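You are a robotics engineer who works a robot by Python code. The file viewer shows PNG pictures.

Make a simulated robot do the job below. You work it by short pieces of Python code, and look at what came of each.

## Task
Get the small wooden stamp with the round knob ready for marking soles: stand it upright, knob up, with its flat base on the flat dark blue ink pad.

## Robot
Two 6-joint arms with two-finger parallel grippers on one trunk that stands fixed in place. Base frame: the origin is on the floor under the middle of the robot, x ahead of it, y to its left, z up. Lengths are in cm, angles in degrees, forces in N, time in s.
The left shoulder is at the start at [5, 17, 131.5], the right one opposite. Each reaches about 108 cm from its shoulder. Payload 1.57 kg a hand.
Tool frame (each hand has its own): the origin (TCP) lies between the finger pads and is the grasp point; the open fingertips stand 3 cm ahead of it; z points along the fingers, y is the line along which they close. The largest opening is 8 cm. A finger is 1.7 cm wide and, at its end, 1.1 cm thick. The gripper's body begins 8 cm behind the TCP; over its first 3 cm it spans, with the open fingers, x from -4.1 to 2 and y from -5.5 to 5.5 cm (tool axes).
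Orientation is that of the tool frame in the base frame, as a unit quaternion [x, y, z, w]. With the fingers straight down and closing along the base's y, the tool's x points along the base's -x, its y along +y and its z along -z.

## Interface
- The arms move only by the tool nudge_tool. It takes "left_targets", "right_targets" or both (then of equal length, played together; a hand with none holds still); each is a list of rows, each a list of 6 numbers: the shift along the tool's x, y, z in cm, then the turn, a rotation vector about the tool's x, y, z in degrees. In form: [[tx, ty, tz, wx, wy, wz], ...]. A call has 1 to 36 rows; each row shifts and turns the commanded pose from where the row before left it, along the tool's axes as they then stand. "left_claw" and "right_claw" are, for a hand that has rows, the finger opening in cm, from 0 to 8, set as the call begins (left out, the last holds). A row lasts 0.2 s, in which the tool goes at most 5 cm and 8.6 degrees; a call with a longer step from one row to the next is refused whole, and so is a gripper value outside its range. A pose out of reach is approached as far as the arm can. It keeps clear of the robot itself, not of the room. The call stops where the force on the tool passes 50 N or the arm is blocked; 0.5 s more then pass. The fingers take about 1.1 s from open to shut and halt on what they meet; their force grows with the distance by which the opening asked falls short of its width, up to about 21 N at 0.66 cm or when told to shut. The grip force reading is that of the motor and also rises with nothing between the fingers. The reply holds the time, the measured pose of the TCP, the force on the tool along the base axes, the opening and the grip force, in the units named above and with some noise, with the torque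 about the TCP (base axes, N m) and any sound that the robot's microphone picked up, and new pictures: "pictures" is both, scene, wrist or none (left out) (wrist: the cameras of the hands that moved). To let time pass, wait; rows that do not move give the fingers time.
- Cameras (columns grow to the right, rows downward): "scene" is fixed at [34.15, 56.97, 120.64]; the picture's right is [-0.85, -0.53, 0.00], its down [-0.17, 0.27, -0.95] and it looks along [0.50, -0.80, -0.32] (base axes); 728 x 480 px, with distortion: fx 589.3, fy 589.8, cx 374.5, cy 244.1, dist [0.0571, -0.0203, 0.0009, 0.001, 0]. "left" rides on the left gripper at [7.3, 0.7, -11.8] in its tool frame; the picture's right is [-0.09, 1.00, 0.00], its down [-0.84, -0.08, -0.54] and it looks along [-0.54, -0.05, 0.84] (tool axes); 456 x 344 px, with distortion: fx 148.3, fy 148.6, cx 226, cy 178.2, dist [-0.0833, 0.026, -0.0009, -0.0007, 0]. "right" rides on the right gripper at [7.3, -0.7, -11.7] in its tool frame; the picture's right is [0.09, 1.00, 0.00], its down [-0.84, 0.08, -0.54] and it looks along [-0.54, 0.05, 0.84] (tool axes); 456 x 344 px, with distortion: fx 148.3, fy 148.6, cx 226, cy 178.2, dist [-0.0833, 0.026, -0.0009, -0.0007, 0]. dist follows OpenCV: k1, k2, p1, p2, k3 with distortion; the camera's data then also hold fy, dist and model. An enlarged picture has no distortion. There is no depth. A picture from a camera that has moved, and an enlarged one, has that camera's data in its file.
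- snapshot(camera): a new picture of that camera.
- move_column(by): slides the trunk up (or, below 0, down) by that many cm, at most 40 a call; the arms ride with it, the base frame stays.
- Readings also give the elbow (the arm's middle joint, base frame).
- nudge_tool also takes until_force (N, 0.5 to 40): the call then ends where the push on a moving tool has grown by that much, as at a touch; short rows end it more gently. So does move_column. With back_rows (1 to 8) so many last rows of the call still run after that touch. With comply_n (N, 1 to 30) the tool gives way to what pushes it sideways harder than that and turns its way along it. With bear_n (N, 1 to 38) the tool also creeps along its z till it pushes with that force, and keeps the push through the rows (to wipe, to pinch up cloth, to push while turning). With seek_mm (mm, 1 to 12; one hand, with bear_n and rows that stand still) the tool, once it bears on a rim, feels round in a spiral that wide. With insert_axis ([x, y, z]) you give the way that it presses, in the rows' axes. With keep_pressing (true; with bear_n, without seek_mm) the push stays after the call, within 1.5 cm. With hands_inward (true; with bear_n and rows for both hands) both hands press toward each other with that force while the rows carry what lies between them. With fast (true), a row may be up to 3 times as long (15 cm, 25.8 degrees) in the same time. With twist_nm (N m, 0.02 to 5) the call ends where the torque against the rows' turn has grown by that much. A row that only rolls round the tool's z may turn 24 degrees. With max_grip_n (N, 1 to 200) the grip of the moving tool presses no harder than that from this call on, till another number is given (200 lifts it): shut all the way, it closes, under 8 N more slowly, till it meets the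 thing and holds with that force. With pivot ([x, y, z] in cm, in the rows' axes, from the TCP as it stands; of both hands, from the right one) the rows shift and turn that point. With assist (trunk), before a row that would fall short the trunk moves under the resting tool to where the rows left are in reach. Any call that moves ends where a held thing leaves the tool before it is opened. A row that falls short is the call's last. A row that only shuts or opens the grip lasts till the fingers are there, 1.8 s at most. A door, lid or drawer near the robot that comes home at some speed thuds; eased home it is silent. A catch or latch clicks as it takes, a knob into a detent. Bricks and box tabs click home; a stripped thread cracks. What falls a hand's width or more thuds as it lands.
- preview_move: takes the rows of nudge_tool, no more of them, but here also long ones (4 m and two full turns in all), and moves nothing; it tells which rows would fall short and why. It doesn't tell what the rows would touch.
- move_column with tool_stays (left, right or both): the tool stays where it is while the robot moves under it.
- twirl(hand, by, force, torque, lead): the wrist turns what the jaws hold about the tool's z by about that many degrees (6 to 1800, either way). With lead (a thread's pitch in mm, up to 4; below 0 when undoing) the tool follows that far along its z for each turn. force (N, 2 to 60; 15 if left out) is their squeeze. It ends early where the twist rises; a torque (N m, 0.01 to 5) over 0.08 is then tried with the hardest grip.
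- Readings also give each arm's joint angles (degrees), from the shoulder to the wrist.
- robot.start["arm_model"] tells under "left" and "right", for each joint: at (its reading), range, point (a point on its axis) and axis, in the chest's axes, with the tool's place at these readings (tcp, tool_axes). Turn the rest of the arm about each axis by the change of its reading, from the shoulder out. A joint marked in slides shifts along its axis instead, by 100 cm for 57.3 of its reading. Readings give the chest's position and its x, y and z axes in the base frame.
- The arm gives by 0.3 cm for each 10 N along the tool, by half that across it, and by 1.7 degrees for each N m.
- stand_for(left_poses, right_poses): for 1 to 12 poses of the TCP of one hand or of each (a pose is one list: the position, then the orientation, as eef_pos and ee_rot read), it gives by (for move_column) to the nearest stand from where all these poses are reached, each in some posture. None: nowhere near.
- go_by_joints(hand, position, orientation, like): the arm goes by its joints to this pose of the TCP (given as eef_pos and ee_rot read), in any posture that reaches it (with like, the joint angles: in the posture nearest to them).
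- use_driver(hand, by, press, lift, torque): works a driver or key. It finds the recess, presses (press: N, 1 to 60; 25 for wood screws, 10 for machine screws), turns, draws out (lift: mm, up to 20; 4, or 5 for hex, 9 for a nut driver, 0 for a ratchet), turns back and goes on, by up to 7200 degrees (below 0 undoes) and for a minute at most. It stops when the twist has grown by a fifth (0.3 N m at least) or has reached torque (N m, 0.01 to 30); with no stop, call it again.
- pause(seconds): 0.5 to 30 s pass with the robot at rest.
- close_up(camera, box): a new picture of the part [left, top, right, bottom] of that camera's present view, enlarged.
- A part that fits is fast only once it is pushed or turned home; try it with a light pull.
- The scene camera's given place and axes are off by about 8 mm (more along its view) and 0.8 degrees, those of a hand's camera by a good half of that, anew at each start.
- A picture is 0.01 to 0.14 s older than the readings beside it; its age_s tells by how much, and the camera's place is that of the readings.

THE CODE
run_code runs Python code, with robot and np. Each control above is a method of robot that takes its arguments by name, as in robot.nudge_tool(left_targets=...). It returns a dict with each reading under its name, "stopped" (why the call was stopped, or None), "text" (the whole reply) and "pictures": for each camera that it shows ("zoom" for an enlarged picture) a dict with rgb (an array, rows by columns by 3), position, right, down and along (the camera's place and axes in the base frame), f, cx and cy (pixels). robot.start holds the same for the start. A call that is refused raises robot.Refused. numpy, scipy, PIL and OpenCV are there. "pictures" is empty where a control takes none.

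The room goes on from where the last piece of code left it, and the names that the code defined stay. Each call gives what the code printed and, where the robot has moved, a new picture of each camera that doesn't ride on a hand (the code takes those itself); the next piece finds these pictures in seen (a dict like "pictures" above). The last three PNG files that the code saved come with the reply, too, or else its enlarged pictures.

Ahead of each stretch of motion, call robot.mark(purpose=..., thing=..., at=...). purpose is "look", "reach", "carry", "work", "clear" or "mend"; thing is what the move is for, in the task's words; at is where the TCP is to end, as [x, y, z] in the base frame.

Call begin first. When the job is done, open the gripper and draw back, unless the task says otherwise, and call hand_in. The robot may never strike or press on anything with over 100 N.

Request:
begin()

```text
The code runs in /workdir/runs/start0.
t: 0.0
left_eef_pos: [79.4, 16.99, 109.37]
left_ee_rot: [0.001, 1.0, 0.001, 0.0]
left_wrist_force: [0.4, 0.2, 0.0]
left_ft_torque: [-0.03, -0.04, 0.0]
left_opening: 7.99
left_grasp_force: 0.0
left_joint angles: [0.0, 0.0, 9.8, 9.8, 0.0, -90.0, 0.0]
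left_elbow: [69.5, 16.95, 131.53]
right_eef_pos: [56.57, -21.19, 109.28]
right_ee_rot: [0.001, 1.0, -0.002, 0.0]
right_wrist_force: [-0.2, 0.7, 0.1]
right_ft_torque: [0.01, -0.03, 0.0]
right_opening: 8.0
right_grasp_force: 0.0
right_joint angles: [4.7, 0.0, 3.7, 2.9, -0.1, -89.9, -4.6]
right_elbow: [46.42, -20.38, 131.51]
trunk travel left (down, up): [-82.0, 15.0]
chest position: [0.04, 0.11, 131.39]
chest axes: [[1.0, -0.0002, -0.0006], [0.0002, 1.0, 0.0001], [0.0006, -0.0001, 1.0]]
at 0 s; pictures: scene
```

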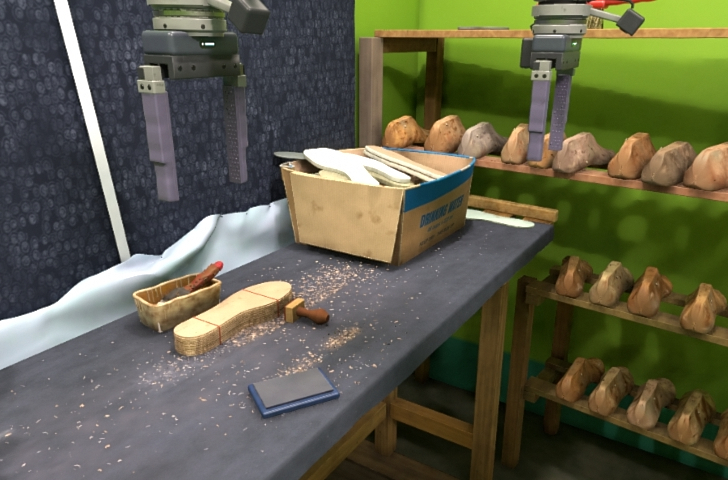

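```python
from PIL import Image
import cv2
print(robot.start.keys())
print(robot.start['arm_model'])
z=robot.close_up(camera='scene',box=[230,260,370,353])
zz=z['pictures']['zoom']; print({k:v for k,v in zz.items() if k!='rgb'}, zz['rgb'].shape)
Image.fromarray(zz['rgb']).save('z.png')
l=robot.snapshot(camera='left'); r=robot.snapshot(camera='right')
L0=l['pictures']['left']; R0=r['pictures']['right']
for p in (L0,R0): print({k:v for k,v in p.items() if k!='rgb'})
Image.fromarray(L0['rgb']).resize((912,688),Image.LANCZOS).save('l.png')
Image.fromarray(R0['rgb']).resize((912,688),Image.LANCZOS).save('r.png')
```

```text
dict_keys(['stopped', 'text', 't', 'left_eef_pos', 'left_ee_rot', 'left_wrist_force', 'left_ft_torque', 'left_opening', 'left_grasp_force', 'left_joint angles', 'left_elbow', 'right_eef_pos', 'right_ee_rot', 'right_wrist_force', 'right_ft_torque', 'right_opening', 'right_grasp_force', 'right_joint angles', 'right_elbow', 'trunk travel left (down, up)', 'chest position', 'chest axes', 'pictures', 'arm_model'])
{'left': {'at': [-0.01, 0.0, 9.81, 9.81, -0.03, -89.98, 0.04], 'range': [[-107.0, 107.0], [0.0, 0.0], [0.0, 14.0], [0.0, 14.0], [-164.0, 164.0], [-115.0, 115.0], [-172.0, 172.0]], 'point': [[4.92, 17.01, -10.93], [4.92, 17.01, 0.07], [50.04, 17.0, 0.1], [69.17, 17.0, 0.11], [69.17, 17.0, 0.11], [79.17, 17.0, 0.12], [79.17, 17.0, -6.38]], 'axis': [[-0.0006, 0.0001, 1.0], [0.0, 0.0, 0.0], [1.0, -0.0001, 0.0006], [1.0, -0.0001, 0.0006], [-1.0, 0.0001, -0.0006], [-0.0001, -1.0, -0.0004], [-0.0009, -0.0004, 1.0]], 'slides': [False, False, True, True, False, False, False], 'tcp': [79.19, 17.01, -21.88], 'tool_axes': [[-1.0, -0.0006, -0.0009], [-0.0006, 1.0, 0.0004], [0.0009, 0.0004, -1.0]]}, 'right': {'at': [4.65, 0.0, 3.73, 2.88, -0.1, -89.94, -4.61], 'range':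 [[-107.0, 107.0], [0.0, 0.0], [0.0, 14.0], [0.0, 14.0], [-164.0, 164.0], [-115.0, 115.0], [-172.0, 172.0]], 'point': [[4.92, -16.99, -10.93], [4.92, -16.99, 0.07], [39.3, -19.79, 0.09], [46.31, -20.36, 0.1], [46.31, -20.36, 0.1], [56.28, -21.17, 0.11], [56.29, -21.19, -6.39]], 'axis': [[0.0006, -0.0001, -1.0], [0.0, 0.0, 0.0], [0.9967, -0.0811, 0.0006], [0.9967, -0.0811, 0.0006], [0.9967, -0.0811, 0.0006], [-0.0811, -0.9967, 0.0017], [0.0015, -0.0018, -1.0]], 'slides': [False, False, True, True, False, False, False], 'tcp': [56.31, -21.21, -21.89], 'tool_axes': [[-1.0, 0.0007, -0.0015], [0.0007, 1.0, -0.0018], [0.0015, -0.0018, -1.0]]}}
{'position': array([ 34.15,  56.97, 120.64]), 'right': array([-0.8477, -0.5304,  0.    ]), 'down': array([-0.1678,  0.2682, -0.9486]), 'along': array([ 0.5032, -0.8042, -0.3163]), 'f': 3044.7, 'cx': 747.9, 'cy': -81.8, 'age_s': 0.104} (479, 728, 3)
{'position': array([ 72.19,  17.6 , 121.12]), 'right': array([ 0.0914,  0.9958, -0.0013]), 'down': array([ 0.837 , -0.0762,  0.5418]), 'along': array([ 0.5394, -0.0507, -0.8405]), 'f': 148.3, 'cx': 226.0, 'cy': 178.2, 'fy': 148.6, 'dist': array([-0.0833,  0.026 , -0.0009, -0.0007,  0.    ]), 'model': 'radial', 'age_s': 0.103}
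{'position': array([ 49.21, -21.8 , 121.07]), 'right': array([-9.050e-02,  9.959e-01, -5.000e-04]), 'down': array([0.8373, 0.0765, 0.5413]), 'along': array([ 0.5391,  0.0485, -0.8408]), 'f': 148.3, 'cx': 226.0, 'cy': 178.2, 'fy': 148.6, 'dist': array([-0.0833,  0.026 , -0.0009, -0.0007,  0.    ]), 'model': 'radial', 'age_s': 0.103}
at 0 s; pictures: z.png, l.png, r.png
```

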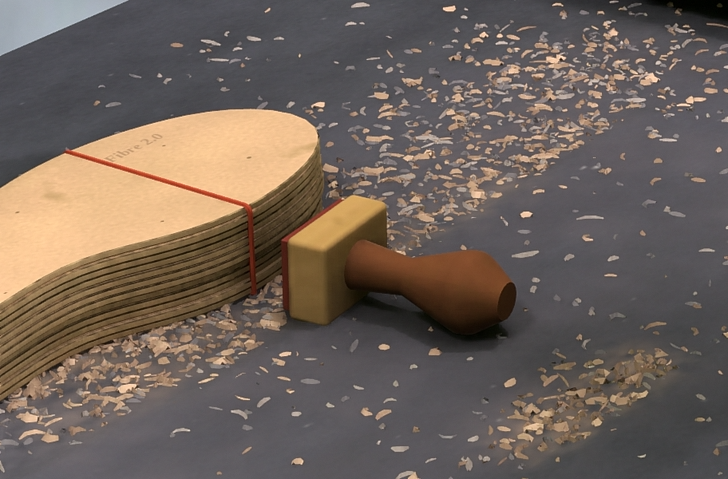

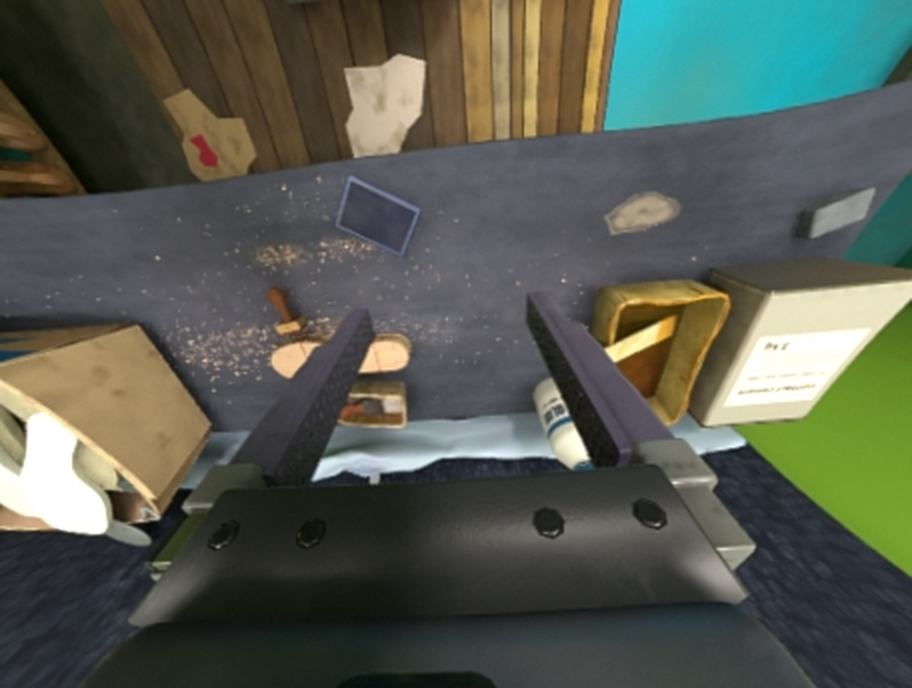

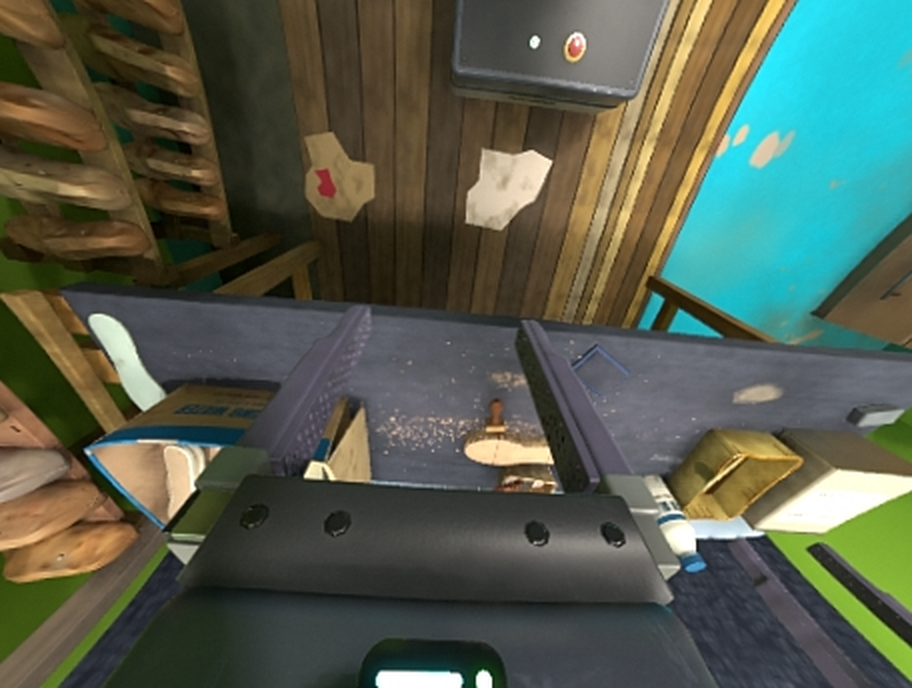

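```python
def cu(cam,box,name):
    z=robot.close_up(camera=cam,box=box)['pictures']['zoom']
    Image.fromarray(z['rgb']).save(name)
    print(name,{k:v for k,v in z.items() if k!='rgb'}, z['rgb'].shape)
    return z
ZS=zz
ZL=cu('left',[115,130,175,190],'zl.png')
ZR=cu('right',[220,185,280,245],'zr.png')
ZP=cu('scene',[230,345,360,431],'zp.png')
```

```text
zl.png {'position': array([ 72.19,  17.6 , 121.12]), 'right': array([ 0.0914,  0.9958, -0.0013]), 'down': array([ 0.837 , -0.0762,  0.5418]), 'along': array([ 0.5394, -0.0507, -0.8405]), 'f': 820.5, 'cx': 691.9, 'cy': 278.4, 'age_s': 0.103} (347, 456, 3)
zr.png {'position': array([ 49.21, -21.8 , 121.07]), 'right': array([-9.050e-02,  9.959e-01, -5.000e-04]), 'down': array([0.8373, 0.0765, 0.5413]), 'along': array([ 0.5391,  0.0485, -0.8408]), 'f': 832.7, 'cx': 89.2, 'cy': -38.5, 'age_s': 0.103} (347, 456, 3)
zp.png {'position': array([ 34.15,  56.97, 120.64]), 'right': array([-0.8477, -0.5304,  0.    ]), 'down': array([-0.1678,  0.2682, -0.9486]), 'along': array([ 0.5032, -0.8042, -0.3163]), 'f': 3309.8, 'cx': 808.6, 'cy': -563.4, 'age_s': 0.104} (479, 728, 3)
at 0 s; pictures: zl.png, zr.png, zp.png
```

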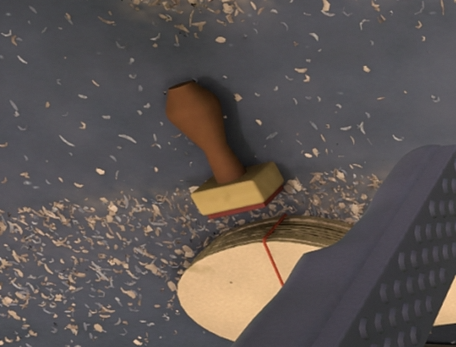

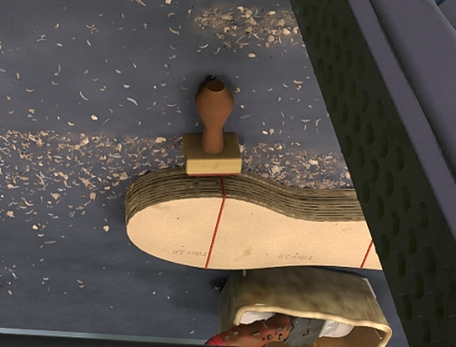

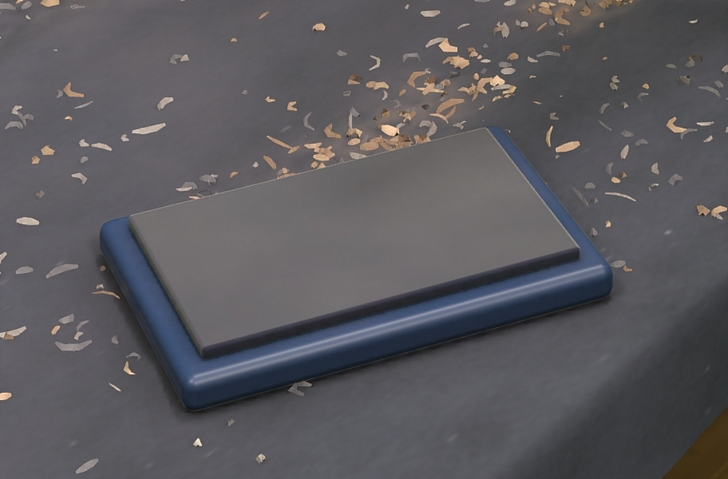

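```python
def cu2(cam,box,name,s=2):
    z=robot.close_up(camera=cam,box=box)['pictures']['zoom']
    h,w=z['rgb'].shape[:2]
    Image.fromarray(z['rgb']).resize((w*s,h*s),Image.LANCZOS).save(name)
    print(name,{k:v for k,v in z.items() if k!='rgb'}, z['rgb'].shape)
    return z
ZLP=cu2('left',[158,84,220,131],'zlp.png')
ZL2=cu2('left',[118,137,168,175],'zl.png')
ZR2=cu2('right',[224,192,274,230],'zr.png')
```

```text
zlp.png {'position': array([ 72.19,  17.6 , 121.12]), 'right': array([ 0.0914,  0.9958, -0.0013]), 'down': array([ 0.837 , -0.0762,  0.5418]), 'along': array([ 0.5394, -0.0507, -0.8405]), 'f': 1015.7, 'cx': 491.5, 'cy': 671.9, 'age_s': 0.103} (347, 456, 3)
zl.png {'position': array([ 72.19,  17.6 , 121.12]), 'right': array([ 0.0914,  0.9958, -0.0013]), 'down': array([ 0.837 , -0.0762,  0.5418]), 'along': array([ 0.5394, -0.0507, -0.8405]), 'f': 1252.2, 'cx': 951.6, 'cy': 367.7, 'age_s': 0.103} (347, 456, 3)
zr.png {'position': array([ 49.21, -21.8 , 121.07]), 'right': array([-9.050e-02,  9.959e-01, -5.000e-04]), 'down': array([0.8373, 0.0765, 0.5413]), 'along': array([ 0.5391,  0.0485, -0.8408]), 'f': 1318.9, 'cx': 19.1, 'cy': -122.7, 'age_s': 0.103} (347, 456, 3)
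at 0 s; pictures: zlp.png, zl.png, zr.png
```

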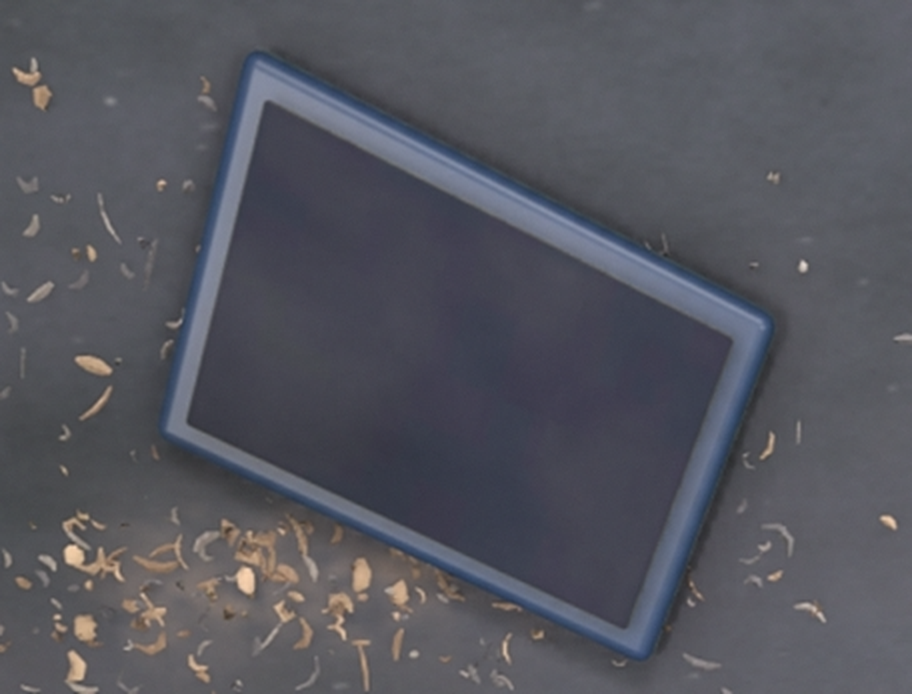

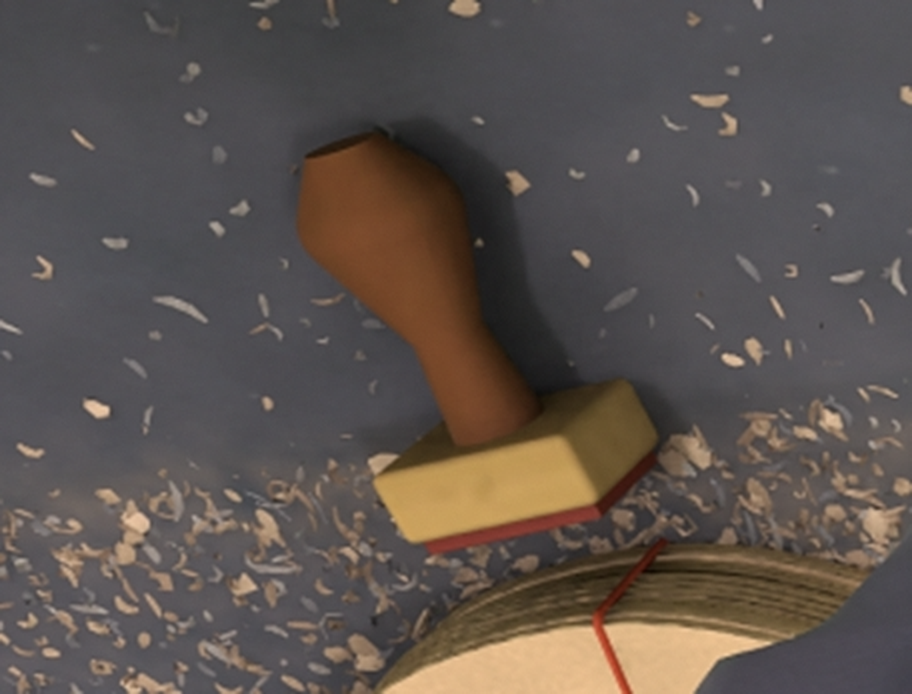

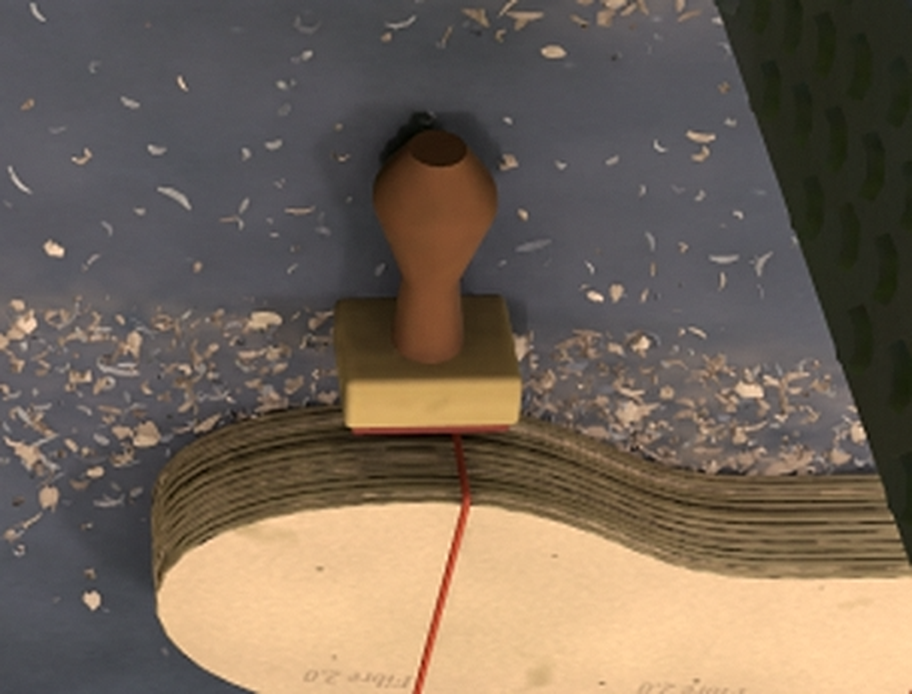

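```python
np.set_printoptions(precision=2,suppress=True)
def ray(p,u,v,s=1):
    u=(u+0.5)/s-0.5; v=(v+0.5)/s-0.5
    if 'dist' in p:
        K=np.array([[p['f'],0,p['cx']],[0,p['fy'],p['cy']],[0,0,1]])
        x,y=cv2.undistortPoints(np.array([[[u,v]]],float),K,np.array(p['dist']))[0,0]
    else: x=(u-p['cx'])/p['f']; y=(v-p['cy'])/p['f']
    d=x*p['right']+y*p['down']+p['along']; return np.array(p['position']),d/np.linalg.norm(d)
def tri(*rs):
    A=np.zeros((3,3));b=np.zeros(3)
    for o,d in rs:
        M=np.eye(3)-np.outer(d,d);A+=M;b+=M@o
    X=np.linalg.solve(A,b)
    return X,np.array([np.linalg.norm(np.cross(X-o,d)) for o,d in rs])
def onz(r,z):
    o,d=r; return o+d*(z-o[2])/d[2]
def proj(p,X,s=1):
    q=np.array(X)-p['position']; x=q@p['right']/(q@p['along']); y=q@p['down']/(q@p['along'])
    if 'dist' in p:
        k1,k2,p1,p2,k3=p['dist']; r2=x*x+y*y; k=1+k1*r2+k2*r2*r2
        x,y=x*k+2*p1*x*y+p2*(r2+2*x*x), y*k+p1*(r2+2*y*y)+2*p2*x*y
    return (np.array([p['f']*x+p['cx'],p.get('fy',p['f'])*y+p['cy']])+0.5)*s-0.5
pts={
'knobtop':[(ZS,507,301,1),(ZL2,341,146,2),(ZR2,439,149,2)],
'blk top front +y':[(ZS,329,251,1),(ZL2,562,433,2),(ZR2,520,378,2)],
'blk top front -y':[(ZS,386,204,1),(ZL2,376,479,2),(ZR2,343,381,2)],
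'blk top back +y':[(ZS,289,240,1),(ZL2,597,504,2),(ZR2,519,423,2)],
'blk top back -y':[(ZS,351,195,1),(ZL2,414,542,2),(ZR2,347,427,2)],
'blk bot front +y':[(ZS,327,324,1),(ZL2,627,378,2),(ZR2,503,295,2)],
'blk bot back +y':[(ZS,290,317,1),(ZL2,659,443,2)],
'band top':[(ZS,249,207,1),(ZL2,598,617,2),(ZR2,466,500,2)],
'pad A':[(ZP,486,127,1),(ZLP,189,423,2)],
'pad B':[(ZP,579,249,1),(ZLP,266,99,2)],
'pad C':[(ZP,203,348,1),(ZLP,733,340,2)],
'pad D':[(ZP,128,216,1),(ZLP,626,628,2)],
}
P={}
for k,v in pts.items():
    rs=[ray(*a) for a in v]
    X,e=tri(*rs);P[k]=X;print(k,X,e, tri(*rs[1:]) if len(rs)==3 else '')
```

```text
knobtop [ 84.46 -10.24  80.21] [0.43 0.23 0.27] (array([ 84.4 , -10.34,  79.87]), array([0.06, 0.06]))
blk top front +y [89.41 -7.8  81.55] [0.41 0.27 0.27] (array([89.47, -7.87, 81.12]), array([0.08, 0.08]))
blk top front -y [ 90.02 -11.47  81.5 ] [0.53 0.28 0.35] (array([ 90.06, -11.58,  81.  ]), array([0.04, 0.04]))
blk top back +y [90.75 -7.6  81.65] [0.46 0.23 0.32] (array([90.79, -7.68, 81.2 ]), array([0.02, 0.02]))
blk top back -y [ 91.23 -11.21  81.63] [0.51 0.27 0.34] (array([ 91.28, -11.32,  81.15]), array([0.04, 0.04]))
blk bot front +y [89.52 -7.76 79.06] [0.47 0.28 0.32] (array([89.56, -7.84, 78.57]), array([0.06, 0.06]))
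blk bot back +y [90.31 -6.79 79.95] [0.1 0.1] 
band top [92.94 -8.35 81.89] [0.51 0.29 0.33] (array([93.  , -8.44, 81.39]), array([0.06, 0.06]))
pad A [76.93  2.6  80.62] [0.17 0.17] 
pad B [72.14  5.43 80.47] [0.22 0.22] 
pad C [76.54 12.78 80.49] [0.23 0.23] 
pad D [81.32  9.93 80.6 ] [0.22 0.22]
at 0 s; pictures: none, as the robot has not moved
```

```python
ZH=cu2('scene',[40,0,380,224],'zh.png',1)
ZH2=cu2('scene',[440,0,700,171],'zh2.png',1)
ZF=cu2('scene',[130,125,265,214],'zf.png',1)
S0=robot.start['pictures']['scene']
for uv in [(553,226),(470,300),(390,372),(290,465)]: print('edge scene',onz(ray(S0,*uv),79))
for uv in [(70,286),(300,298),(450,312),(640,330)]: print('edge right',onz(ray(R0,*uv,2),78.5))
for uv in [(85,194),(250,175),(450,146),(600,131)]: print('edge left',onz(ray(L0,*uv,2),78.5))
for uv in [(296,243),(396,266),(464,228)]: print('box',onz(ray(S0,*uv),79))
for dz in (3,6,12,28):
    print(robot.preview_move(left_targets=[[0,0,dz,0,0,0]])['text'])
```

```text
zh.png {'position': array([ 34.15,  56.97, 120.64]), 'right': array([-0.85, -0.53,  0.  ]), 'down': array([-0.17,  0.27, -0.95]), 'along': array([ 0.5 , -0.8 , -0.32]), 'f': 1271.0, 'cx': 713.6, 'cy': 521.9, 'age_s': 0.104} (479, 728, 3)
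zh2.png {'position': array([ 34.15,  56.97, 120.64]), 'right': array([-0.85, -0.53,  0.  ]), 'down': array([-0.17,  0.27, -0.95]), 'along': array([ 0.5 , -0.8 , -0.32]), 'f': 1662.8, 'cx': -179.1, 'cy': 682.1, 'age_s': 0.104} (479, 728, 3)
zf.png {'position': array([ 34.15,  56.97, 120.64]), 'right': array([-0.85, -0.53,  0.  ]), 'down': array([-0.17,  0.27, -0.95]), 'along': array([ 0.5 , -0.8 , -0.32]), 'f': 3180.4, 'cx': 1313.1, 'cy': 640.1, 'age_s': 0.104} (479, 728, 3)
edge scene [ 70.83 -83.94  79.  ]
edge scene [ 70.08 -31.71  79.  ]
edge scene [69.67 -3.74 79.  ]
edge scene [69.14 17.77 79.  ]
edge right [ 68.91 -80.1   78.5 ]
edge right [ 67.9  -43.79  78.5 ]
edge right [ 68.27 -20.48  78.5 ]
edge right [68.41 11.25 78.5 ]
edge left [ 69.74 -31.01  78.5 ]
edge left [69.8  -8.16 78.5 ]
edge left [69.54 17.5  78.5 ]
edge left [69.38 35.46 78.5 ]
box [115.75 -40.22  79.  ]
box [ 89.36 -39.41  79.  ]
box [ 88.53 -70.91  79.  ]
left hand would fall short: row 1 (row 1: the arm can't take that pose from this posture; short by 3.0 cm and 0.0 degrees; no clear posture reaches the last pose from here; with assist the robot looks for a place from which the rows are in reach)
left hand would fall short: row 1 (row 1: the arm can't take that pose from this posture; short by 6.0 cm and 0.0 degrees; no clear posture reaches the last pose from here; with assist the robot looks for a place from which the rows are in reach)
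left hand would fall short: row 1 (row 1: the arm can't take that pose from this posture; short by 11.9 cm and 0.0 degrees; no clear posture reaches the last pose from here; with assist the robot looks for a place from which the rows are in reach)
left hand would fall short: row 1 (row 1: the arm can't take that pose from this posture; short by 27.9 cm and 0.0 degrees; no clear posture reaches the last pose from here; with assist the robot looks for a place from which the rows are in reach)
at 0 s; pictures: scene, zh.png, zh2.png, zf.png
```

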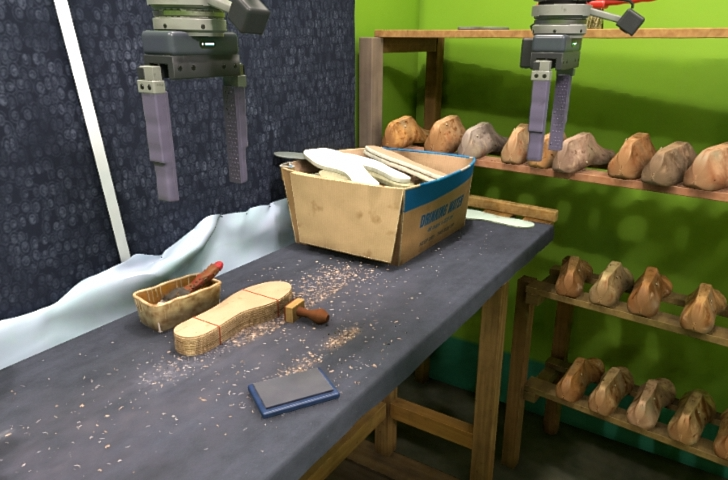

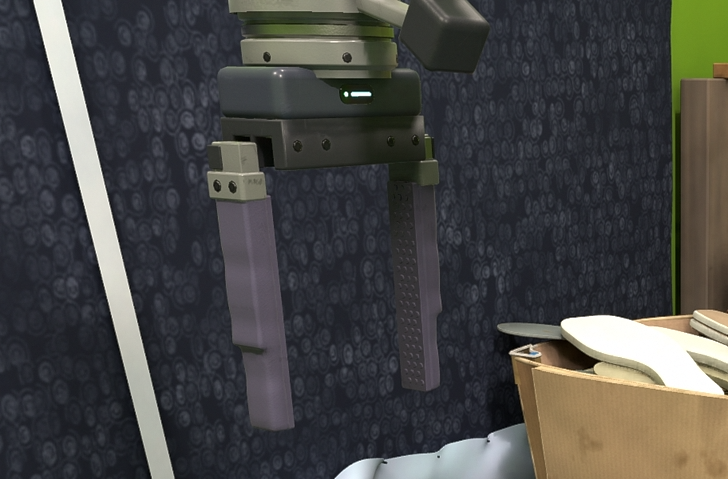

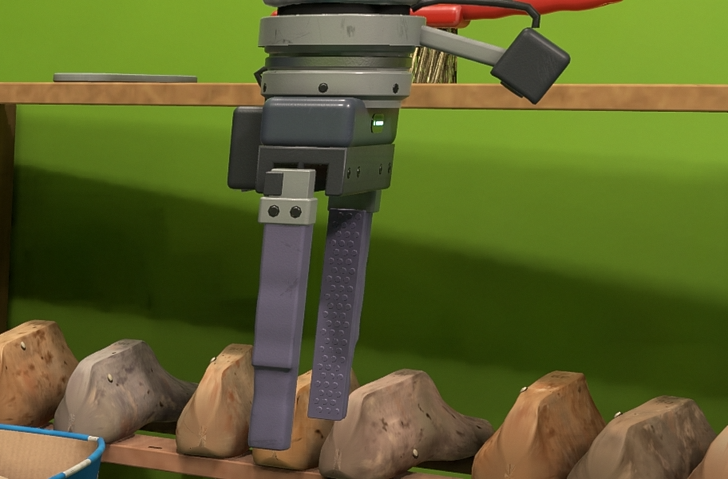

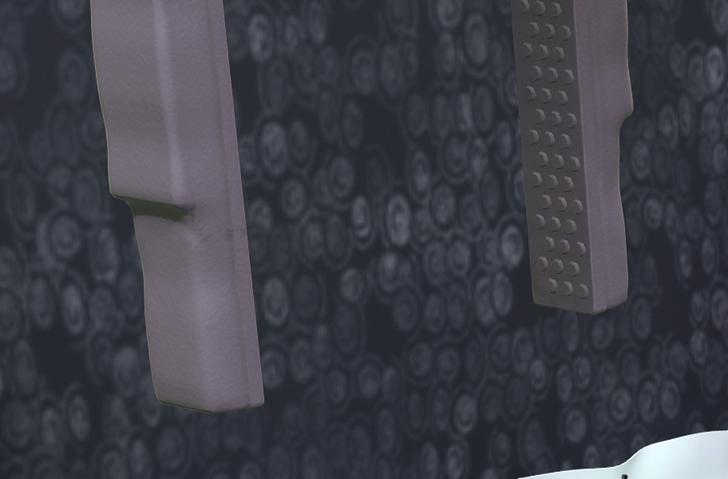

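```python
FL1=robot.close_up(camera='left',box=[158,143,202,176])['pictures']['zoom']
FL2=robot.close_up(camera='left',box=[248,136,292,169])['pictures']['zoom']
FR1=robot.close_up(camera='right',box=[158,143,202,176])['pictures']['zoom']
FR2=robot.close_up(camera='right',box=[244,150,288,183])['pictures']['zoom']
from scipy.spatial.transform import Rotation as Rot
st=robot.start
def T(r,h): return np.array(r[h+'_eef_pos'],float),Rot.from_quat(r[h+'_ee_rot']).as_matrix()
def drawf(p,r,h,s=2,op=8):
    im=cv2.resize(p['rgb'],None,fx=s,fy=s,interpolation=cv2.INTER_CUBIC)
    im=np.clip(im.astype(float)*1.6,0,255).astype(np.uint8)
    t,R=T(r,h)
    for sg in(-1,1):
        for x in(-.85,.85):
            for y in(op/2,op/2+1.1):
                uv=proj(p,t+R@[x,sg*y,3],s)
                if abs(uv).max()<3000: cv2.circle(im,tuple(int(round(a)) for a in uv),3,(255,0,0),-1)
    return im
Image.fromarray(np.hstack([drawf(FL1,st,'left'),drawf(FL2,st,'left')])).save('a.png')
Image.fromarray(np.hstack([drawf(FR1,st,'right'),drawf(FR2,st,'right')])).save('b.png')
Image.fromarray(np.hstack([drawf(ZF,st,'left',1),drawf(ZH2,st,'right',1)])).save('c.png')
```

```text
at 0 s; pictures: a.png, b.png, c.png
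```

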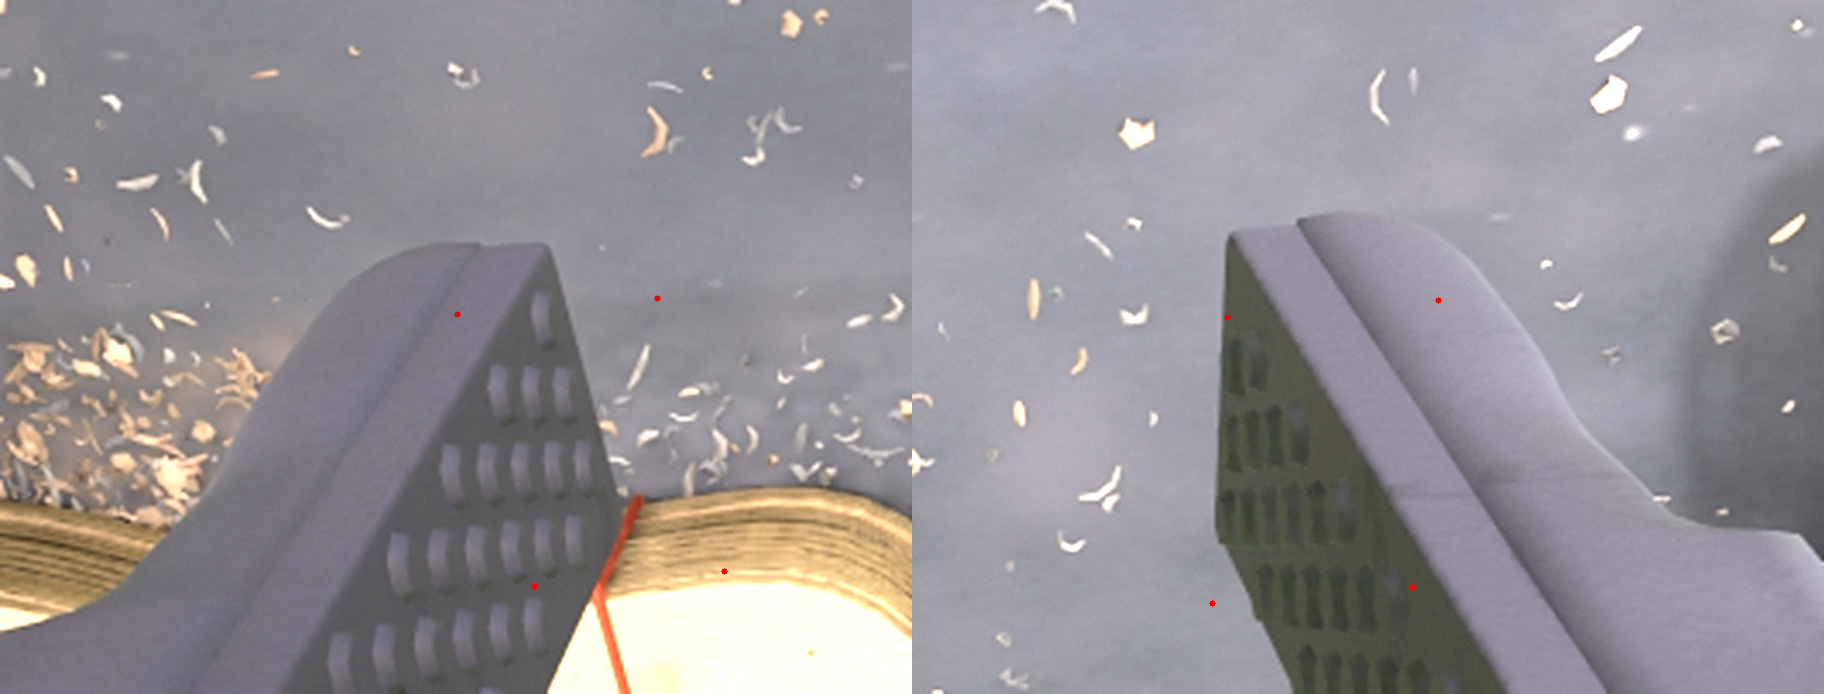

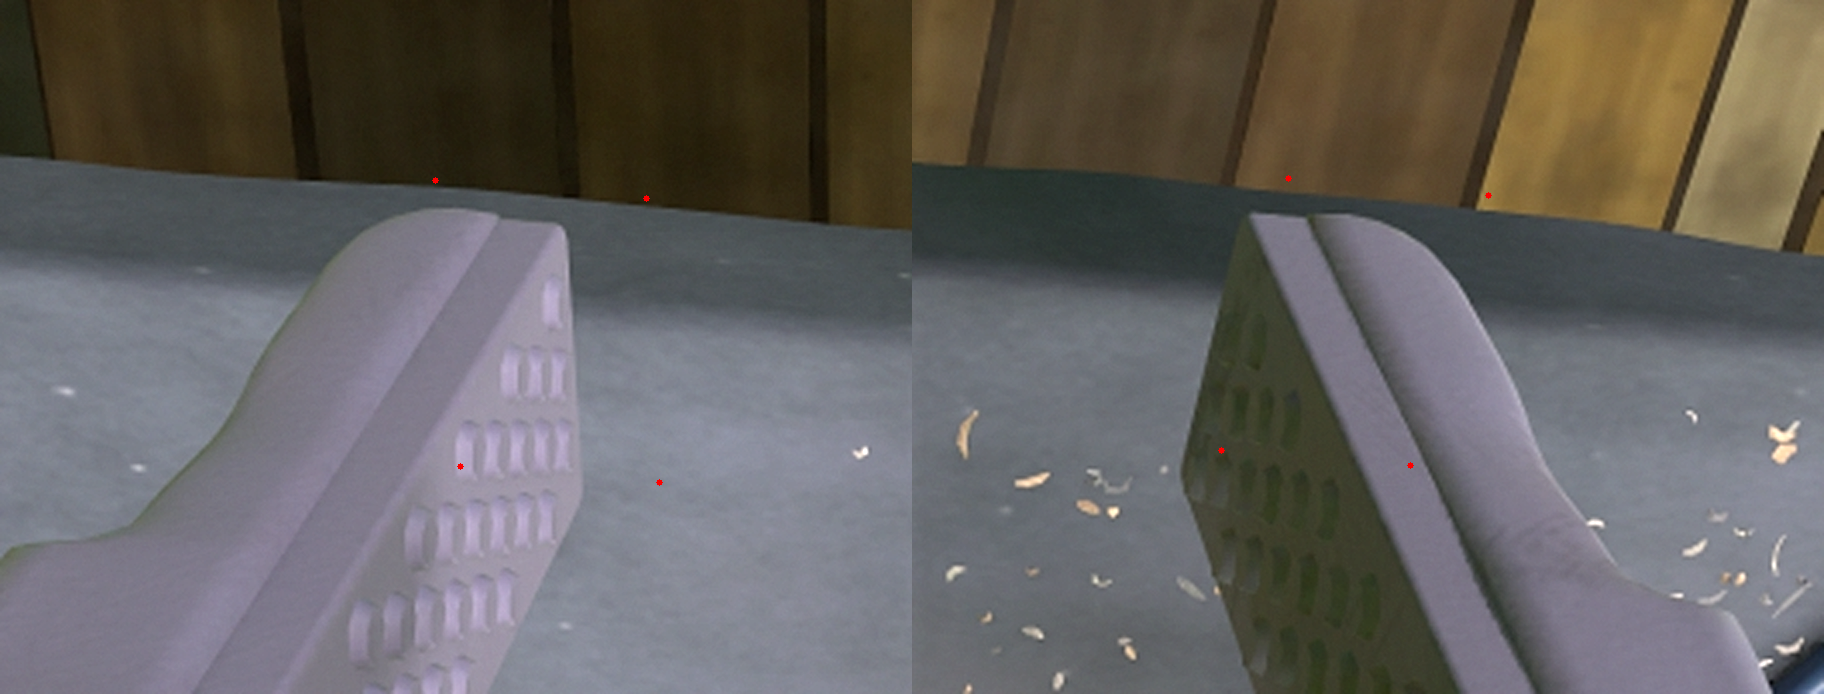

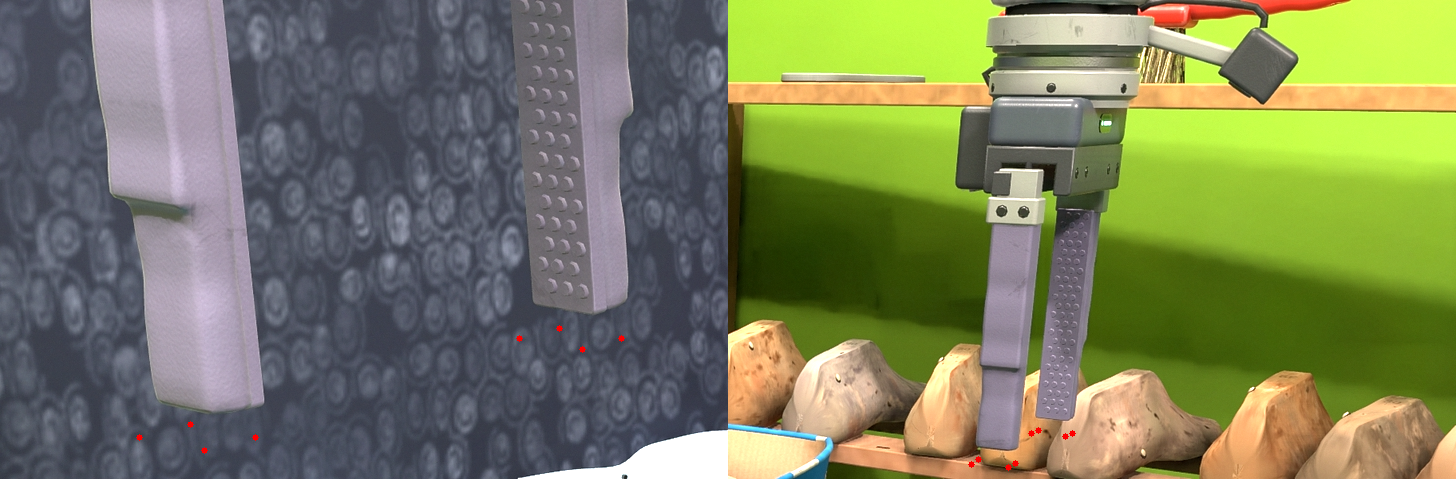

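```python
from scipy.optimize import least_squares
for p in (ZS,ZP,ZF,ZH,ZH2,S0): p['cam']='scene'
for p in (ZL,ZL2,ZLP,FL1,FL2,L0): p['cam']='left'
for p in (ZR,ZR2,FR1,FR2,R0): p['cam']='right'
COR={c:np.zeros(6) for c in('scene','left','right')}
def cor(p,C=None):
    c=(C or COR)[p['cam']]; R=np.array([p['right'],p['down'],p['along']]).T
    R2=R@Rot.from_rotvec(np.radians(c[3:])).as_matrix()
    q=dict(p); q['position']=p['position']+R@c[:3]; q['right'],q['down'],q['along']=R2.T; return q
def rect(p,x0,x1,y0,y1,z,res=0.03):
    p=cor(p); X,Y=np.meshgrid(np.arange(x0,x1,res),np.arange(y0,y1,res),indexing='ij')
    q=np.stack([X,Y,np.full_like(X,z)],-1)-p['position']
    w=q@p['along']; u=p['f']*(q@p['right'])/w+p['cx']; v=p['f']*(q@p['down'])/w+p['cy']
    return cv2.remap(p['rgb'],u.astype('f4'),v.astype('f4'),cv2.INTER_CUBIC)
def zoom_at(cam,full,X,hw):
    u,v=proj(cor(full),X); H,W=full['rgb'].shape[:2]; hh=hw*H/W
    u=np.clip(u,hw,W-hw); v=np.clip(v,hh,H-hh)
    z=robot.close_up(camera=cam,box=[int(u-hw),int(v-hh),int(u+hw),int(v+hh)])['pictures']['zoom']; z['cam']=cam; return z
def match(pa,pb,X,z,half=1.8,sr=2.0,res=0.03):
    g=lambda im:(lambda a:cv2.GaussianBlur(a,(0,0),2)-cv2.GaussianBlur(a,(0,0),12))(im[...,0].astype('f4'))
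    a=g(rect(pa,X[0]-half,X[0]+half,X[1]-half,X[1]+half,z,res)); b=g(rect(pb,X[0]-half-sr,X[0]+half+sr,X[1]-half-sr,X[1]+half+sr,z,res))
    m=cv2.matchTemplate(b,a,cv2.TM_CCOEFF_NORMED); i,j=np.unravel_index(m.argmax(),m.shape)
    return m.max(),proj(cor(pb),[X[0]-sr+i*res,X[1]-sr+j*res,z]),(-sr+i*res,-sr+j*res)
TAB={}
for X in [(81,-10),(81,-2),(84,-4),(90,-17),(90,-24),(84,5),(88,12),(91,17),(75,-6),(84,18),(82,-18),(96,-22)]:
    X3=[*X,78.6]
    a=zoom_at('left',L0,X3,30); obs=[(a,*proj(cor(a),X3),1)]
    for cam,full,hw in(('scene',S0,60),('right',R0,28)):
        b=zoom_at(cam,full,X3,hw); sc,uv,d=match(a,b,X,78.6); print(X,cam,round(float(sc),2),np.array(d))
        if sc>0.6: obs.append((b,*uv,1))
    if len(obs)>1: TAB[X]=obs
```

```text
(81, -10) scene 0.86 [ 1.18 -0.83]
(81, -10) right 0.89 [ 0.16 -0.11]
(81, -2) scene 0.92 [ 1.15 -0.65]
(81, -2) right 0.15 [ 0.4  -0.26]
(84, -4) scene 0.92 [ 1.24 -0.8 ]
(84, -4) right 0.59 [ 0.25 -0.14]
(90, -17) scene 0.9 [ 1.45 -1.28]
(90, -17) right 0.93 [-0.05 -0.05]
(90, -24) scene 0.83 [ 1.51 -1.46]
(90, -24) right 0.87 [-0.11  0.1 ]
(84, 5) scene 0.9 [ 1.21 -0.68]
(84, 5) right 0.12 [2.02 0.85]
(88, 12) scene 0.94 [ 1.21 -0.65]
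(88, 12) right 0.65 [ 0.4  -0.35]
(91, 17) scene 0.88 [ 1.33 -0.68]
(91, 17) right 0.86 [ 0.43 -0.47]
(75, -6) scene 0.92 [ 1.03 -0.56]
(75, -6) right 0.12 [2.02 1.57]
(84, 18) scene 0.96 [ 1.15 -0.47]
(84, 18) right 0.95 [ 0.52 -0.41]
(82, -18) scene 0.91 [ 1.24 -1.04]
(82, -18) right 0.95 [0.07 0.04]
(96, -22) scene 0.86 [ 1.66 -1.61]
(96, -22) right 0.88 [-0.23  0.01]
at 0 s; pictures: 056_zoom.png, 057_zoom.png, 058_zoom.png
```

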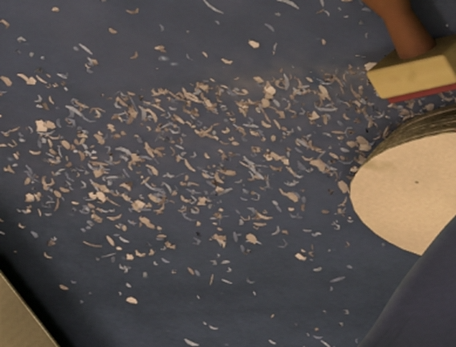

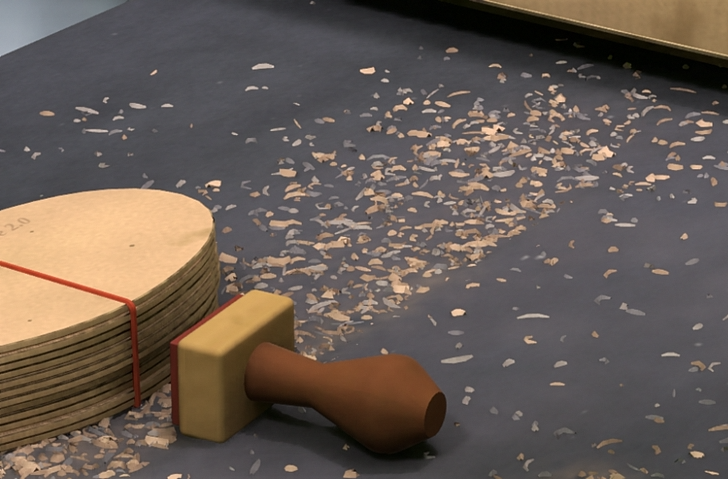

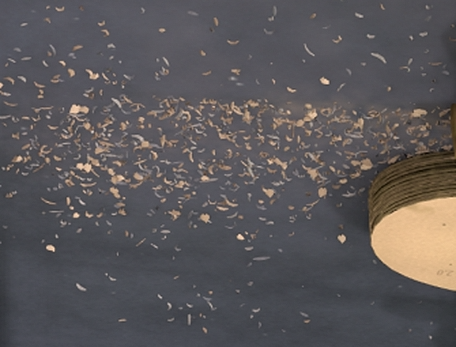

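```python
pts.pop('blk bot back +y',None)
# finger obs: pic,u,v,s,reading,hand,sx,sy
FO=[(FL1,547,240,2,st,'left',1,-1),(FL1,622,528,2,st,'left',-1,-1),(FL2,1228-912,231,2,st,'left',1,1),(FL2,1216-912,535,2,st,'left',-1,1),
(FR1,566,224,2,st,'right',1,-1),(FR1,583,502,2,st,'right',-1,-1),(FR2,1251-912,212,2,st,'right',1,1),(FR2,1180-912,482,2,st,'right',-1,1),
(ZF,533,304,1,st,'left',-1,-1),(ZF,596,314,1,st,'left',1,-1),(ZF,264,406,1,st,'left',1,1),
(ZH2,307,418,1,st,'right',-1,-1),(ZH2,341,421,1,st,'right',1,-1)]
def res_ang(p,u,v,s,X,C):
    q=cor(p,C); return (proj(q,X,s)-[u,v])/s/q['f']
def bundle():
    global COR,ZT,FG
    names=list(pts); tk=list(TAB)
    x0=np.concatenate([COR['scene'],COR['left'],COR['right'],[78.6,.85,.1,3]]+[tri(*[ray(cor(a[0]),*a[1:]) for a in pts[k]])[0] for k in names]+[np.array(k[:2],float) for k in tk])
    def f(x):
        C={'scene':x[:6],'left':x[6:12],'right':x[12:18]}; zt,hw,g,tz=x[18:22]; r=[]
        r+=[x[:3]/[.5,.5,.8],x[3:6]/.5,x[6:9]/.3,x[9:12]/.3,x[12:15]/.3,x[15:18]/.3,[(hw-.85)/.05,(g-.1)/.1,(tz-3)/.08]]
        for p,u,v,s,rd,h,sx,sy in FO:
            t,R=T(rd,h); r.append(res_ang(p,u,v,s,t+R@[sx*hw,sy*(rd[h+'_opening']/2+g),tz],C)/(0.0015 if p['cam']=='scene' else 0.004))
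        i=22
        for k in names:
            for a in pts[k]: r.append(res_ang(*a,x[i:i+3],C)/0.002)
            i+=3
        for k in tk:
            for a in TAB[k]: r.append(res_ang(*a,[x[i],x[i+1],zt],C)/0.0015)
            i+=2
        return np.concatenate(r)
    s=least_squares(f,x0,loss='soft_l1'); x=s.x
    COR={'scene':x[:6],'left':x[6:12],'right':x[12:18]}; ZT=x[18]; FG=x[19:22]
    sd=np.sqrt(np.diag(np.linalg.inv(s.jac.T@s.jac)))
    print(COR,'table',ZT,sd[18],FG,'rms',np.sqrt(np.mean(s.fun**2)),np.abs(s.fun).max())
    for j,k in enumerate(names): P[k]=x[22+3*j:25+3*j]; print(k,P[k],sd[22+3*j:25+3*j])
bundle()
```

```text
{'scene': array([-0.11, -0.27, -0.34, -0.8 , -0.01, -0.28]), 'left': array([ 0.25,  0.25,  0.66, -0.  ,  0.02,  0.43]), 'right': array([ 0.34, -0.18, -0.08, -0.13, -0.06, -0.23])} table 78.10408484022615 0.19121852465674838 [0.85 0.13 3.  ] rms 0.3316118076691465 2.204844991653888
knobtop [84.76 -9.92 79.4 ] [0.15 0.12 0.21]
blk top front +y [89.76 -7.43 80.77] [0.17 0.12 0.22]
blk top front -y [ 90.37 -11.15  80.66] [0.17 0.13 0.22]
blk top back +y [91.09 -7.24 80.88] [0.17 0.12 0.22]
blk top back -y [ 91.58 -10.89  80.81] [0.18 0.13 0.22]
blk bot front +y [89.87 -7.41 78.22] [0.17 0.12 0.23]
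band top [93.27 -8.   81.11] [0.18 0.13 0.22]
pad A [77.43  2.49 79.23] [0.13 0.14 0.29]
pad B [72.51  5.41 79.18] [0.12 0.12 0.27]
pad C [77.04 12.88 79.23] [0.13 0.1  0.26]
pad D [81.92  9.94 79.24] [0.15 0.11 0.28]
at 0 s; pictures: none, as the robot has not moved
```

```python
def planeview(p,O,a,b,ra,rb,res=0.01):
    p=cor(p); A,B=np.meshgrid(np.arange(*ra,res),np.arange(*rb,res))
    q=O+A[...,None]*a+B[...,None]*b-p['position']
    w=q@p['along']; u=p['f']*(q@p['right'])/w+p['cx']; v=p['f']*(q@p['down'])/w+p['cy']
    im=cv2.remap(p['rgb'],u.astype('f4'),v.astype('f4'),cv2.INTER_CUBIC)
    im=np.clip(im*1.5,0,255).astype('u1')
    for k in range(int(np.ceil(ra[0])),int(ra[1])+1):
        c=int((k-ra[0])/res); cv2.line(im,(c,0),(c,im.shape[0]),(0,255,0),1); cv2.putText(im,str(k),(c+3,15),0,.5,(255,255,0))
    for k in range(int(np.ceil(rb[0])),int(rb[1])+1):
        c=int((k-rb[0])/res); cv2.line(im,(0,c),(im.shape[1],c),(0,255,0),1); cv2.putText(im,str(k),(3,c-3),0,.5,(255,255,0))
    return im
K=P['knobtop'].copy(); yaw=np.radians(7.5); pit=np.radians(1.0)
ax=np.array([np.cos(yaw)*np.cos(pit),np.sin(yaw)*np.cos(pit),np.sin(pit)])
ims=[]
for p in (ZS,ZL2,ZR2):
    d=K+3*ax-cor(p)['position']; b=np.cross(ax,d); b/=np.linalg.norm(b); print(b)
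    ims.append(planeview(p,K,ax,b,(-1,8.5),(-2.2,2.2)))
Image.fromarray(np.vstack(ims)).save('a.png')
```

```text
[-0.05  0.5  -0.87]
[-0.1   0.81 -0.57]
[-0.13  0.98  0.16]
at 0 s; pictures: a.png
```

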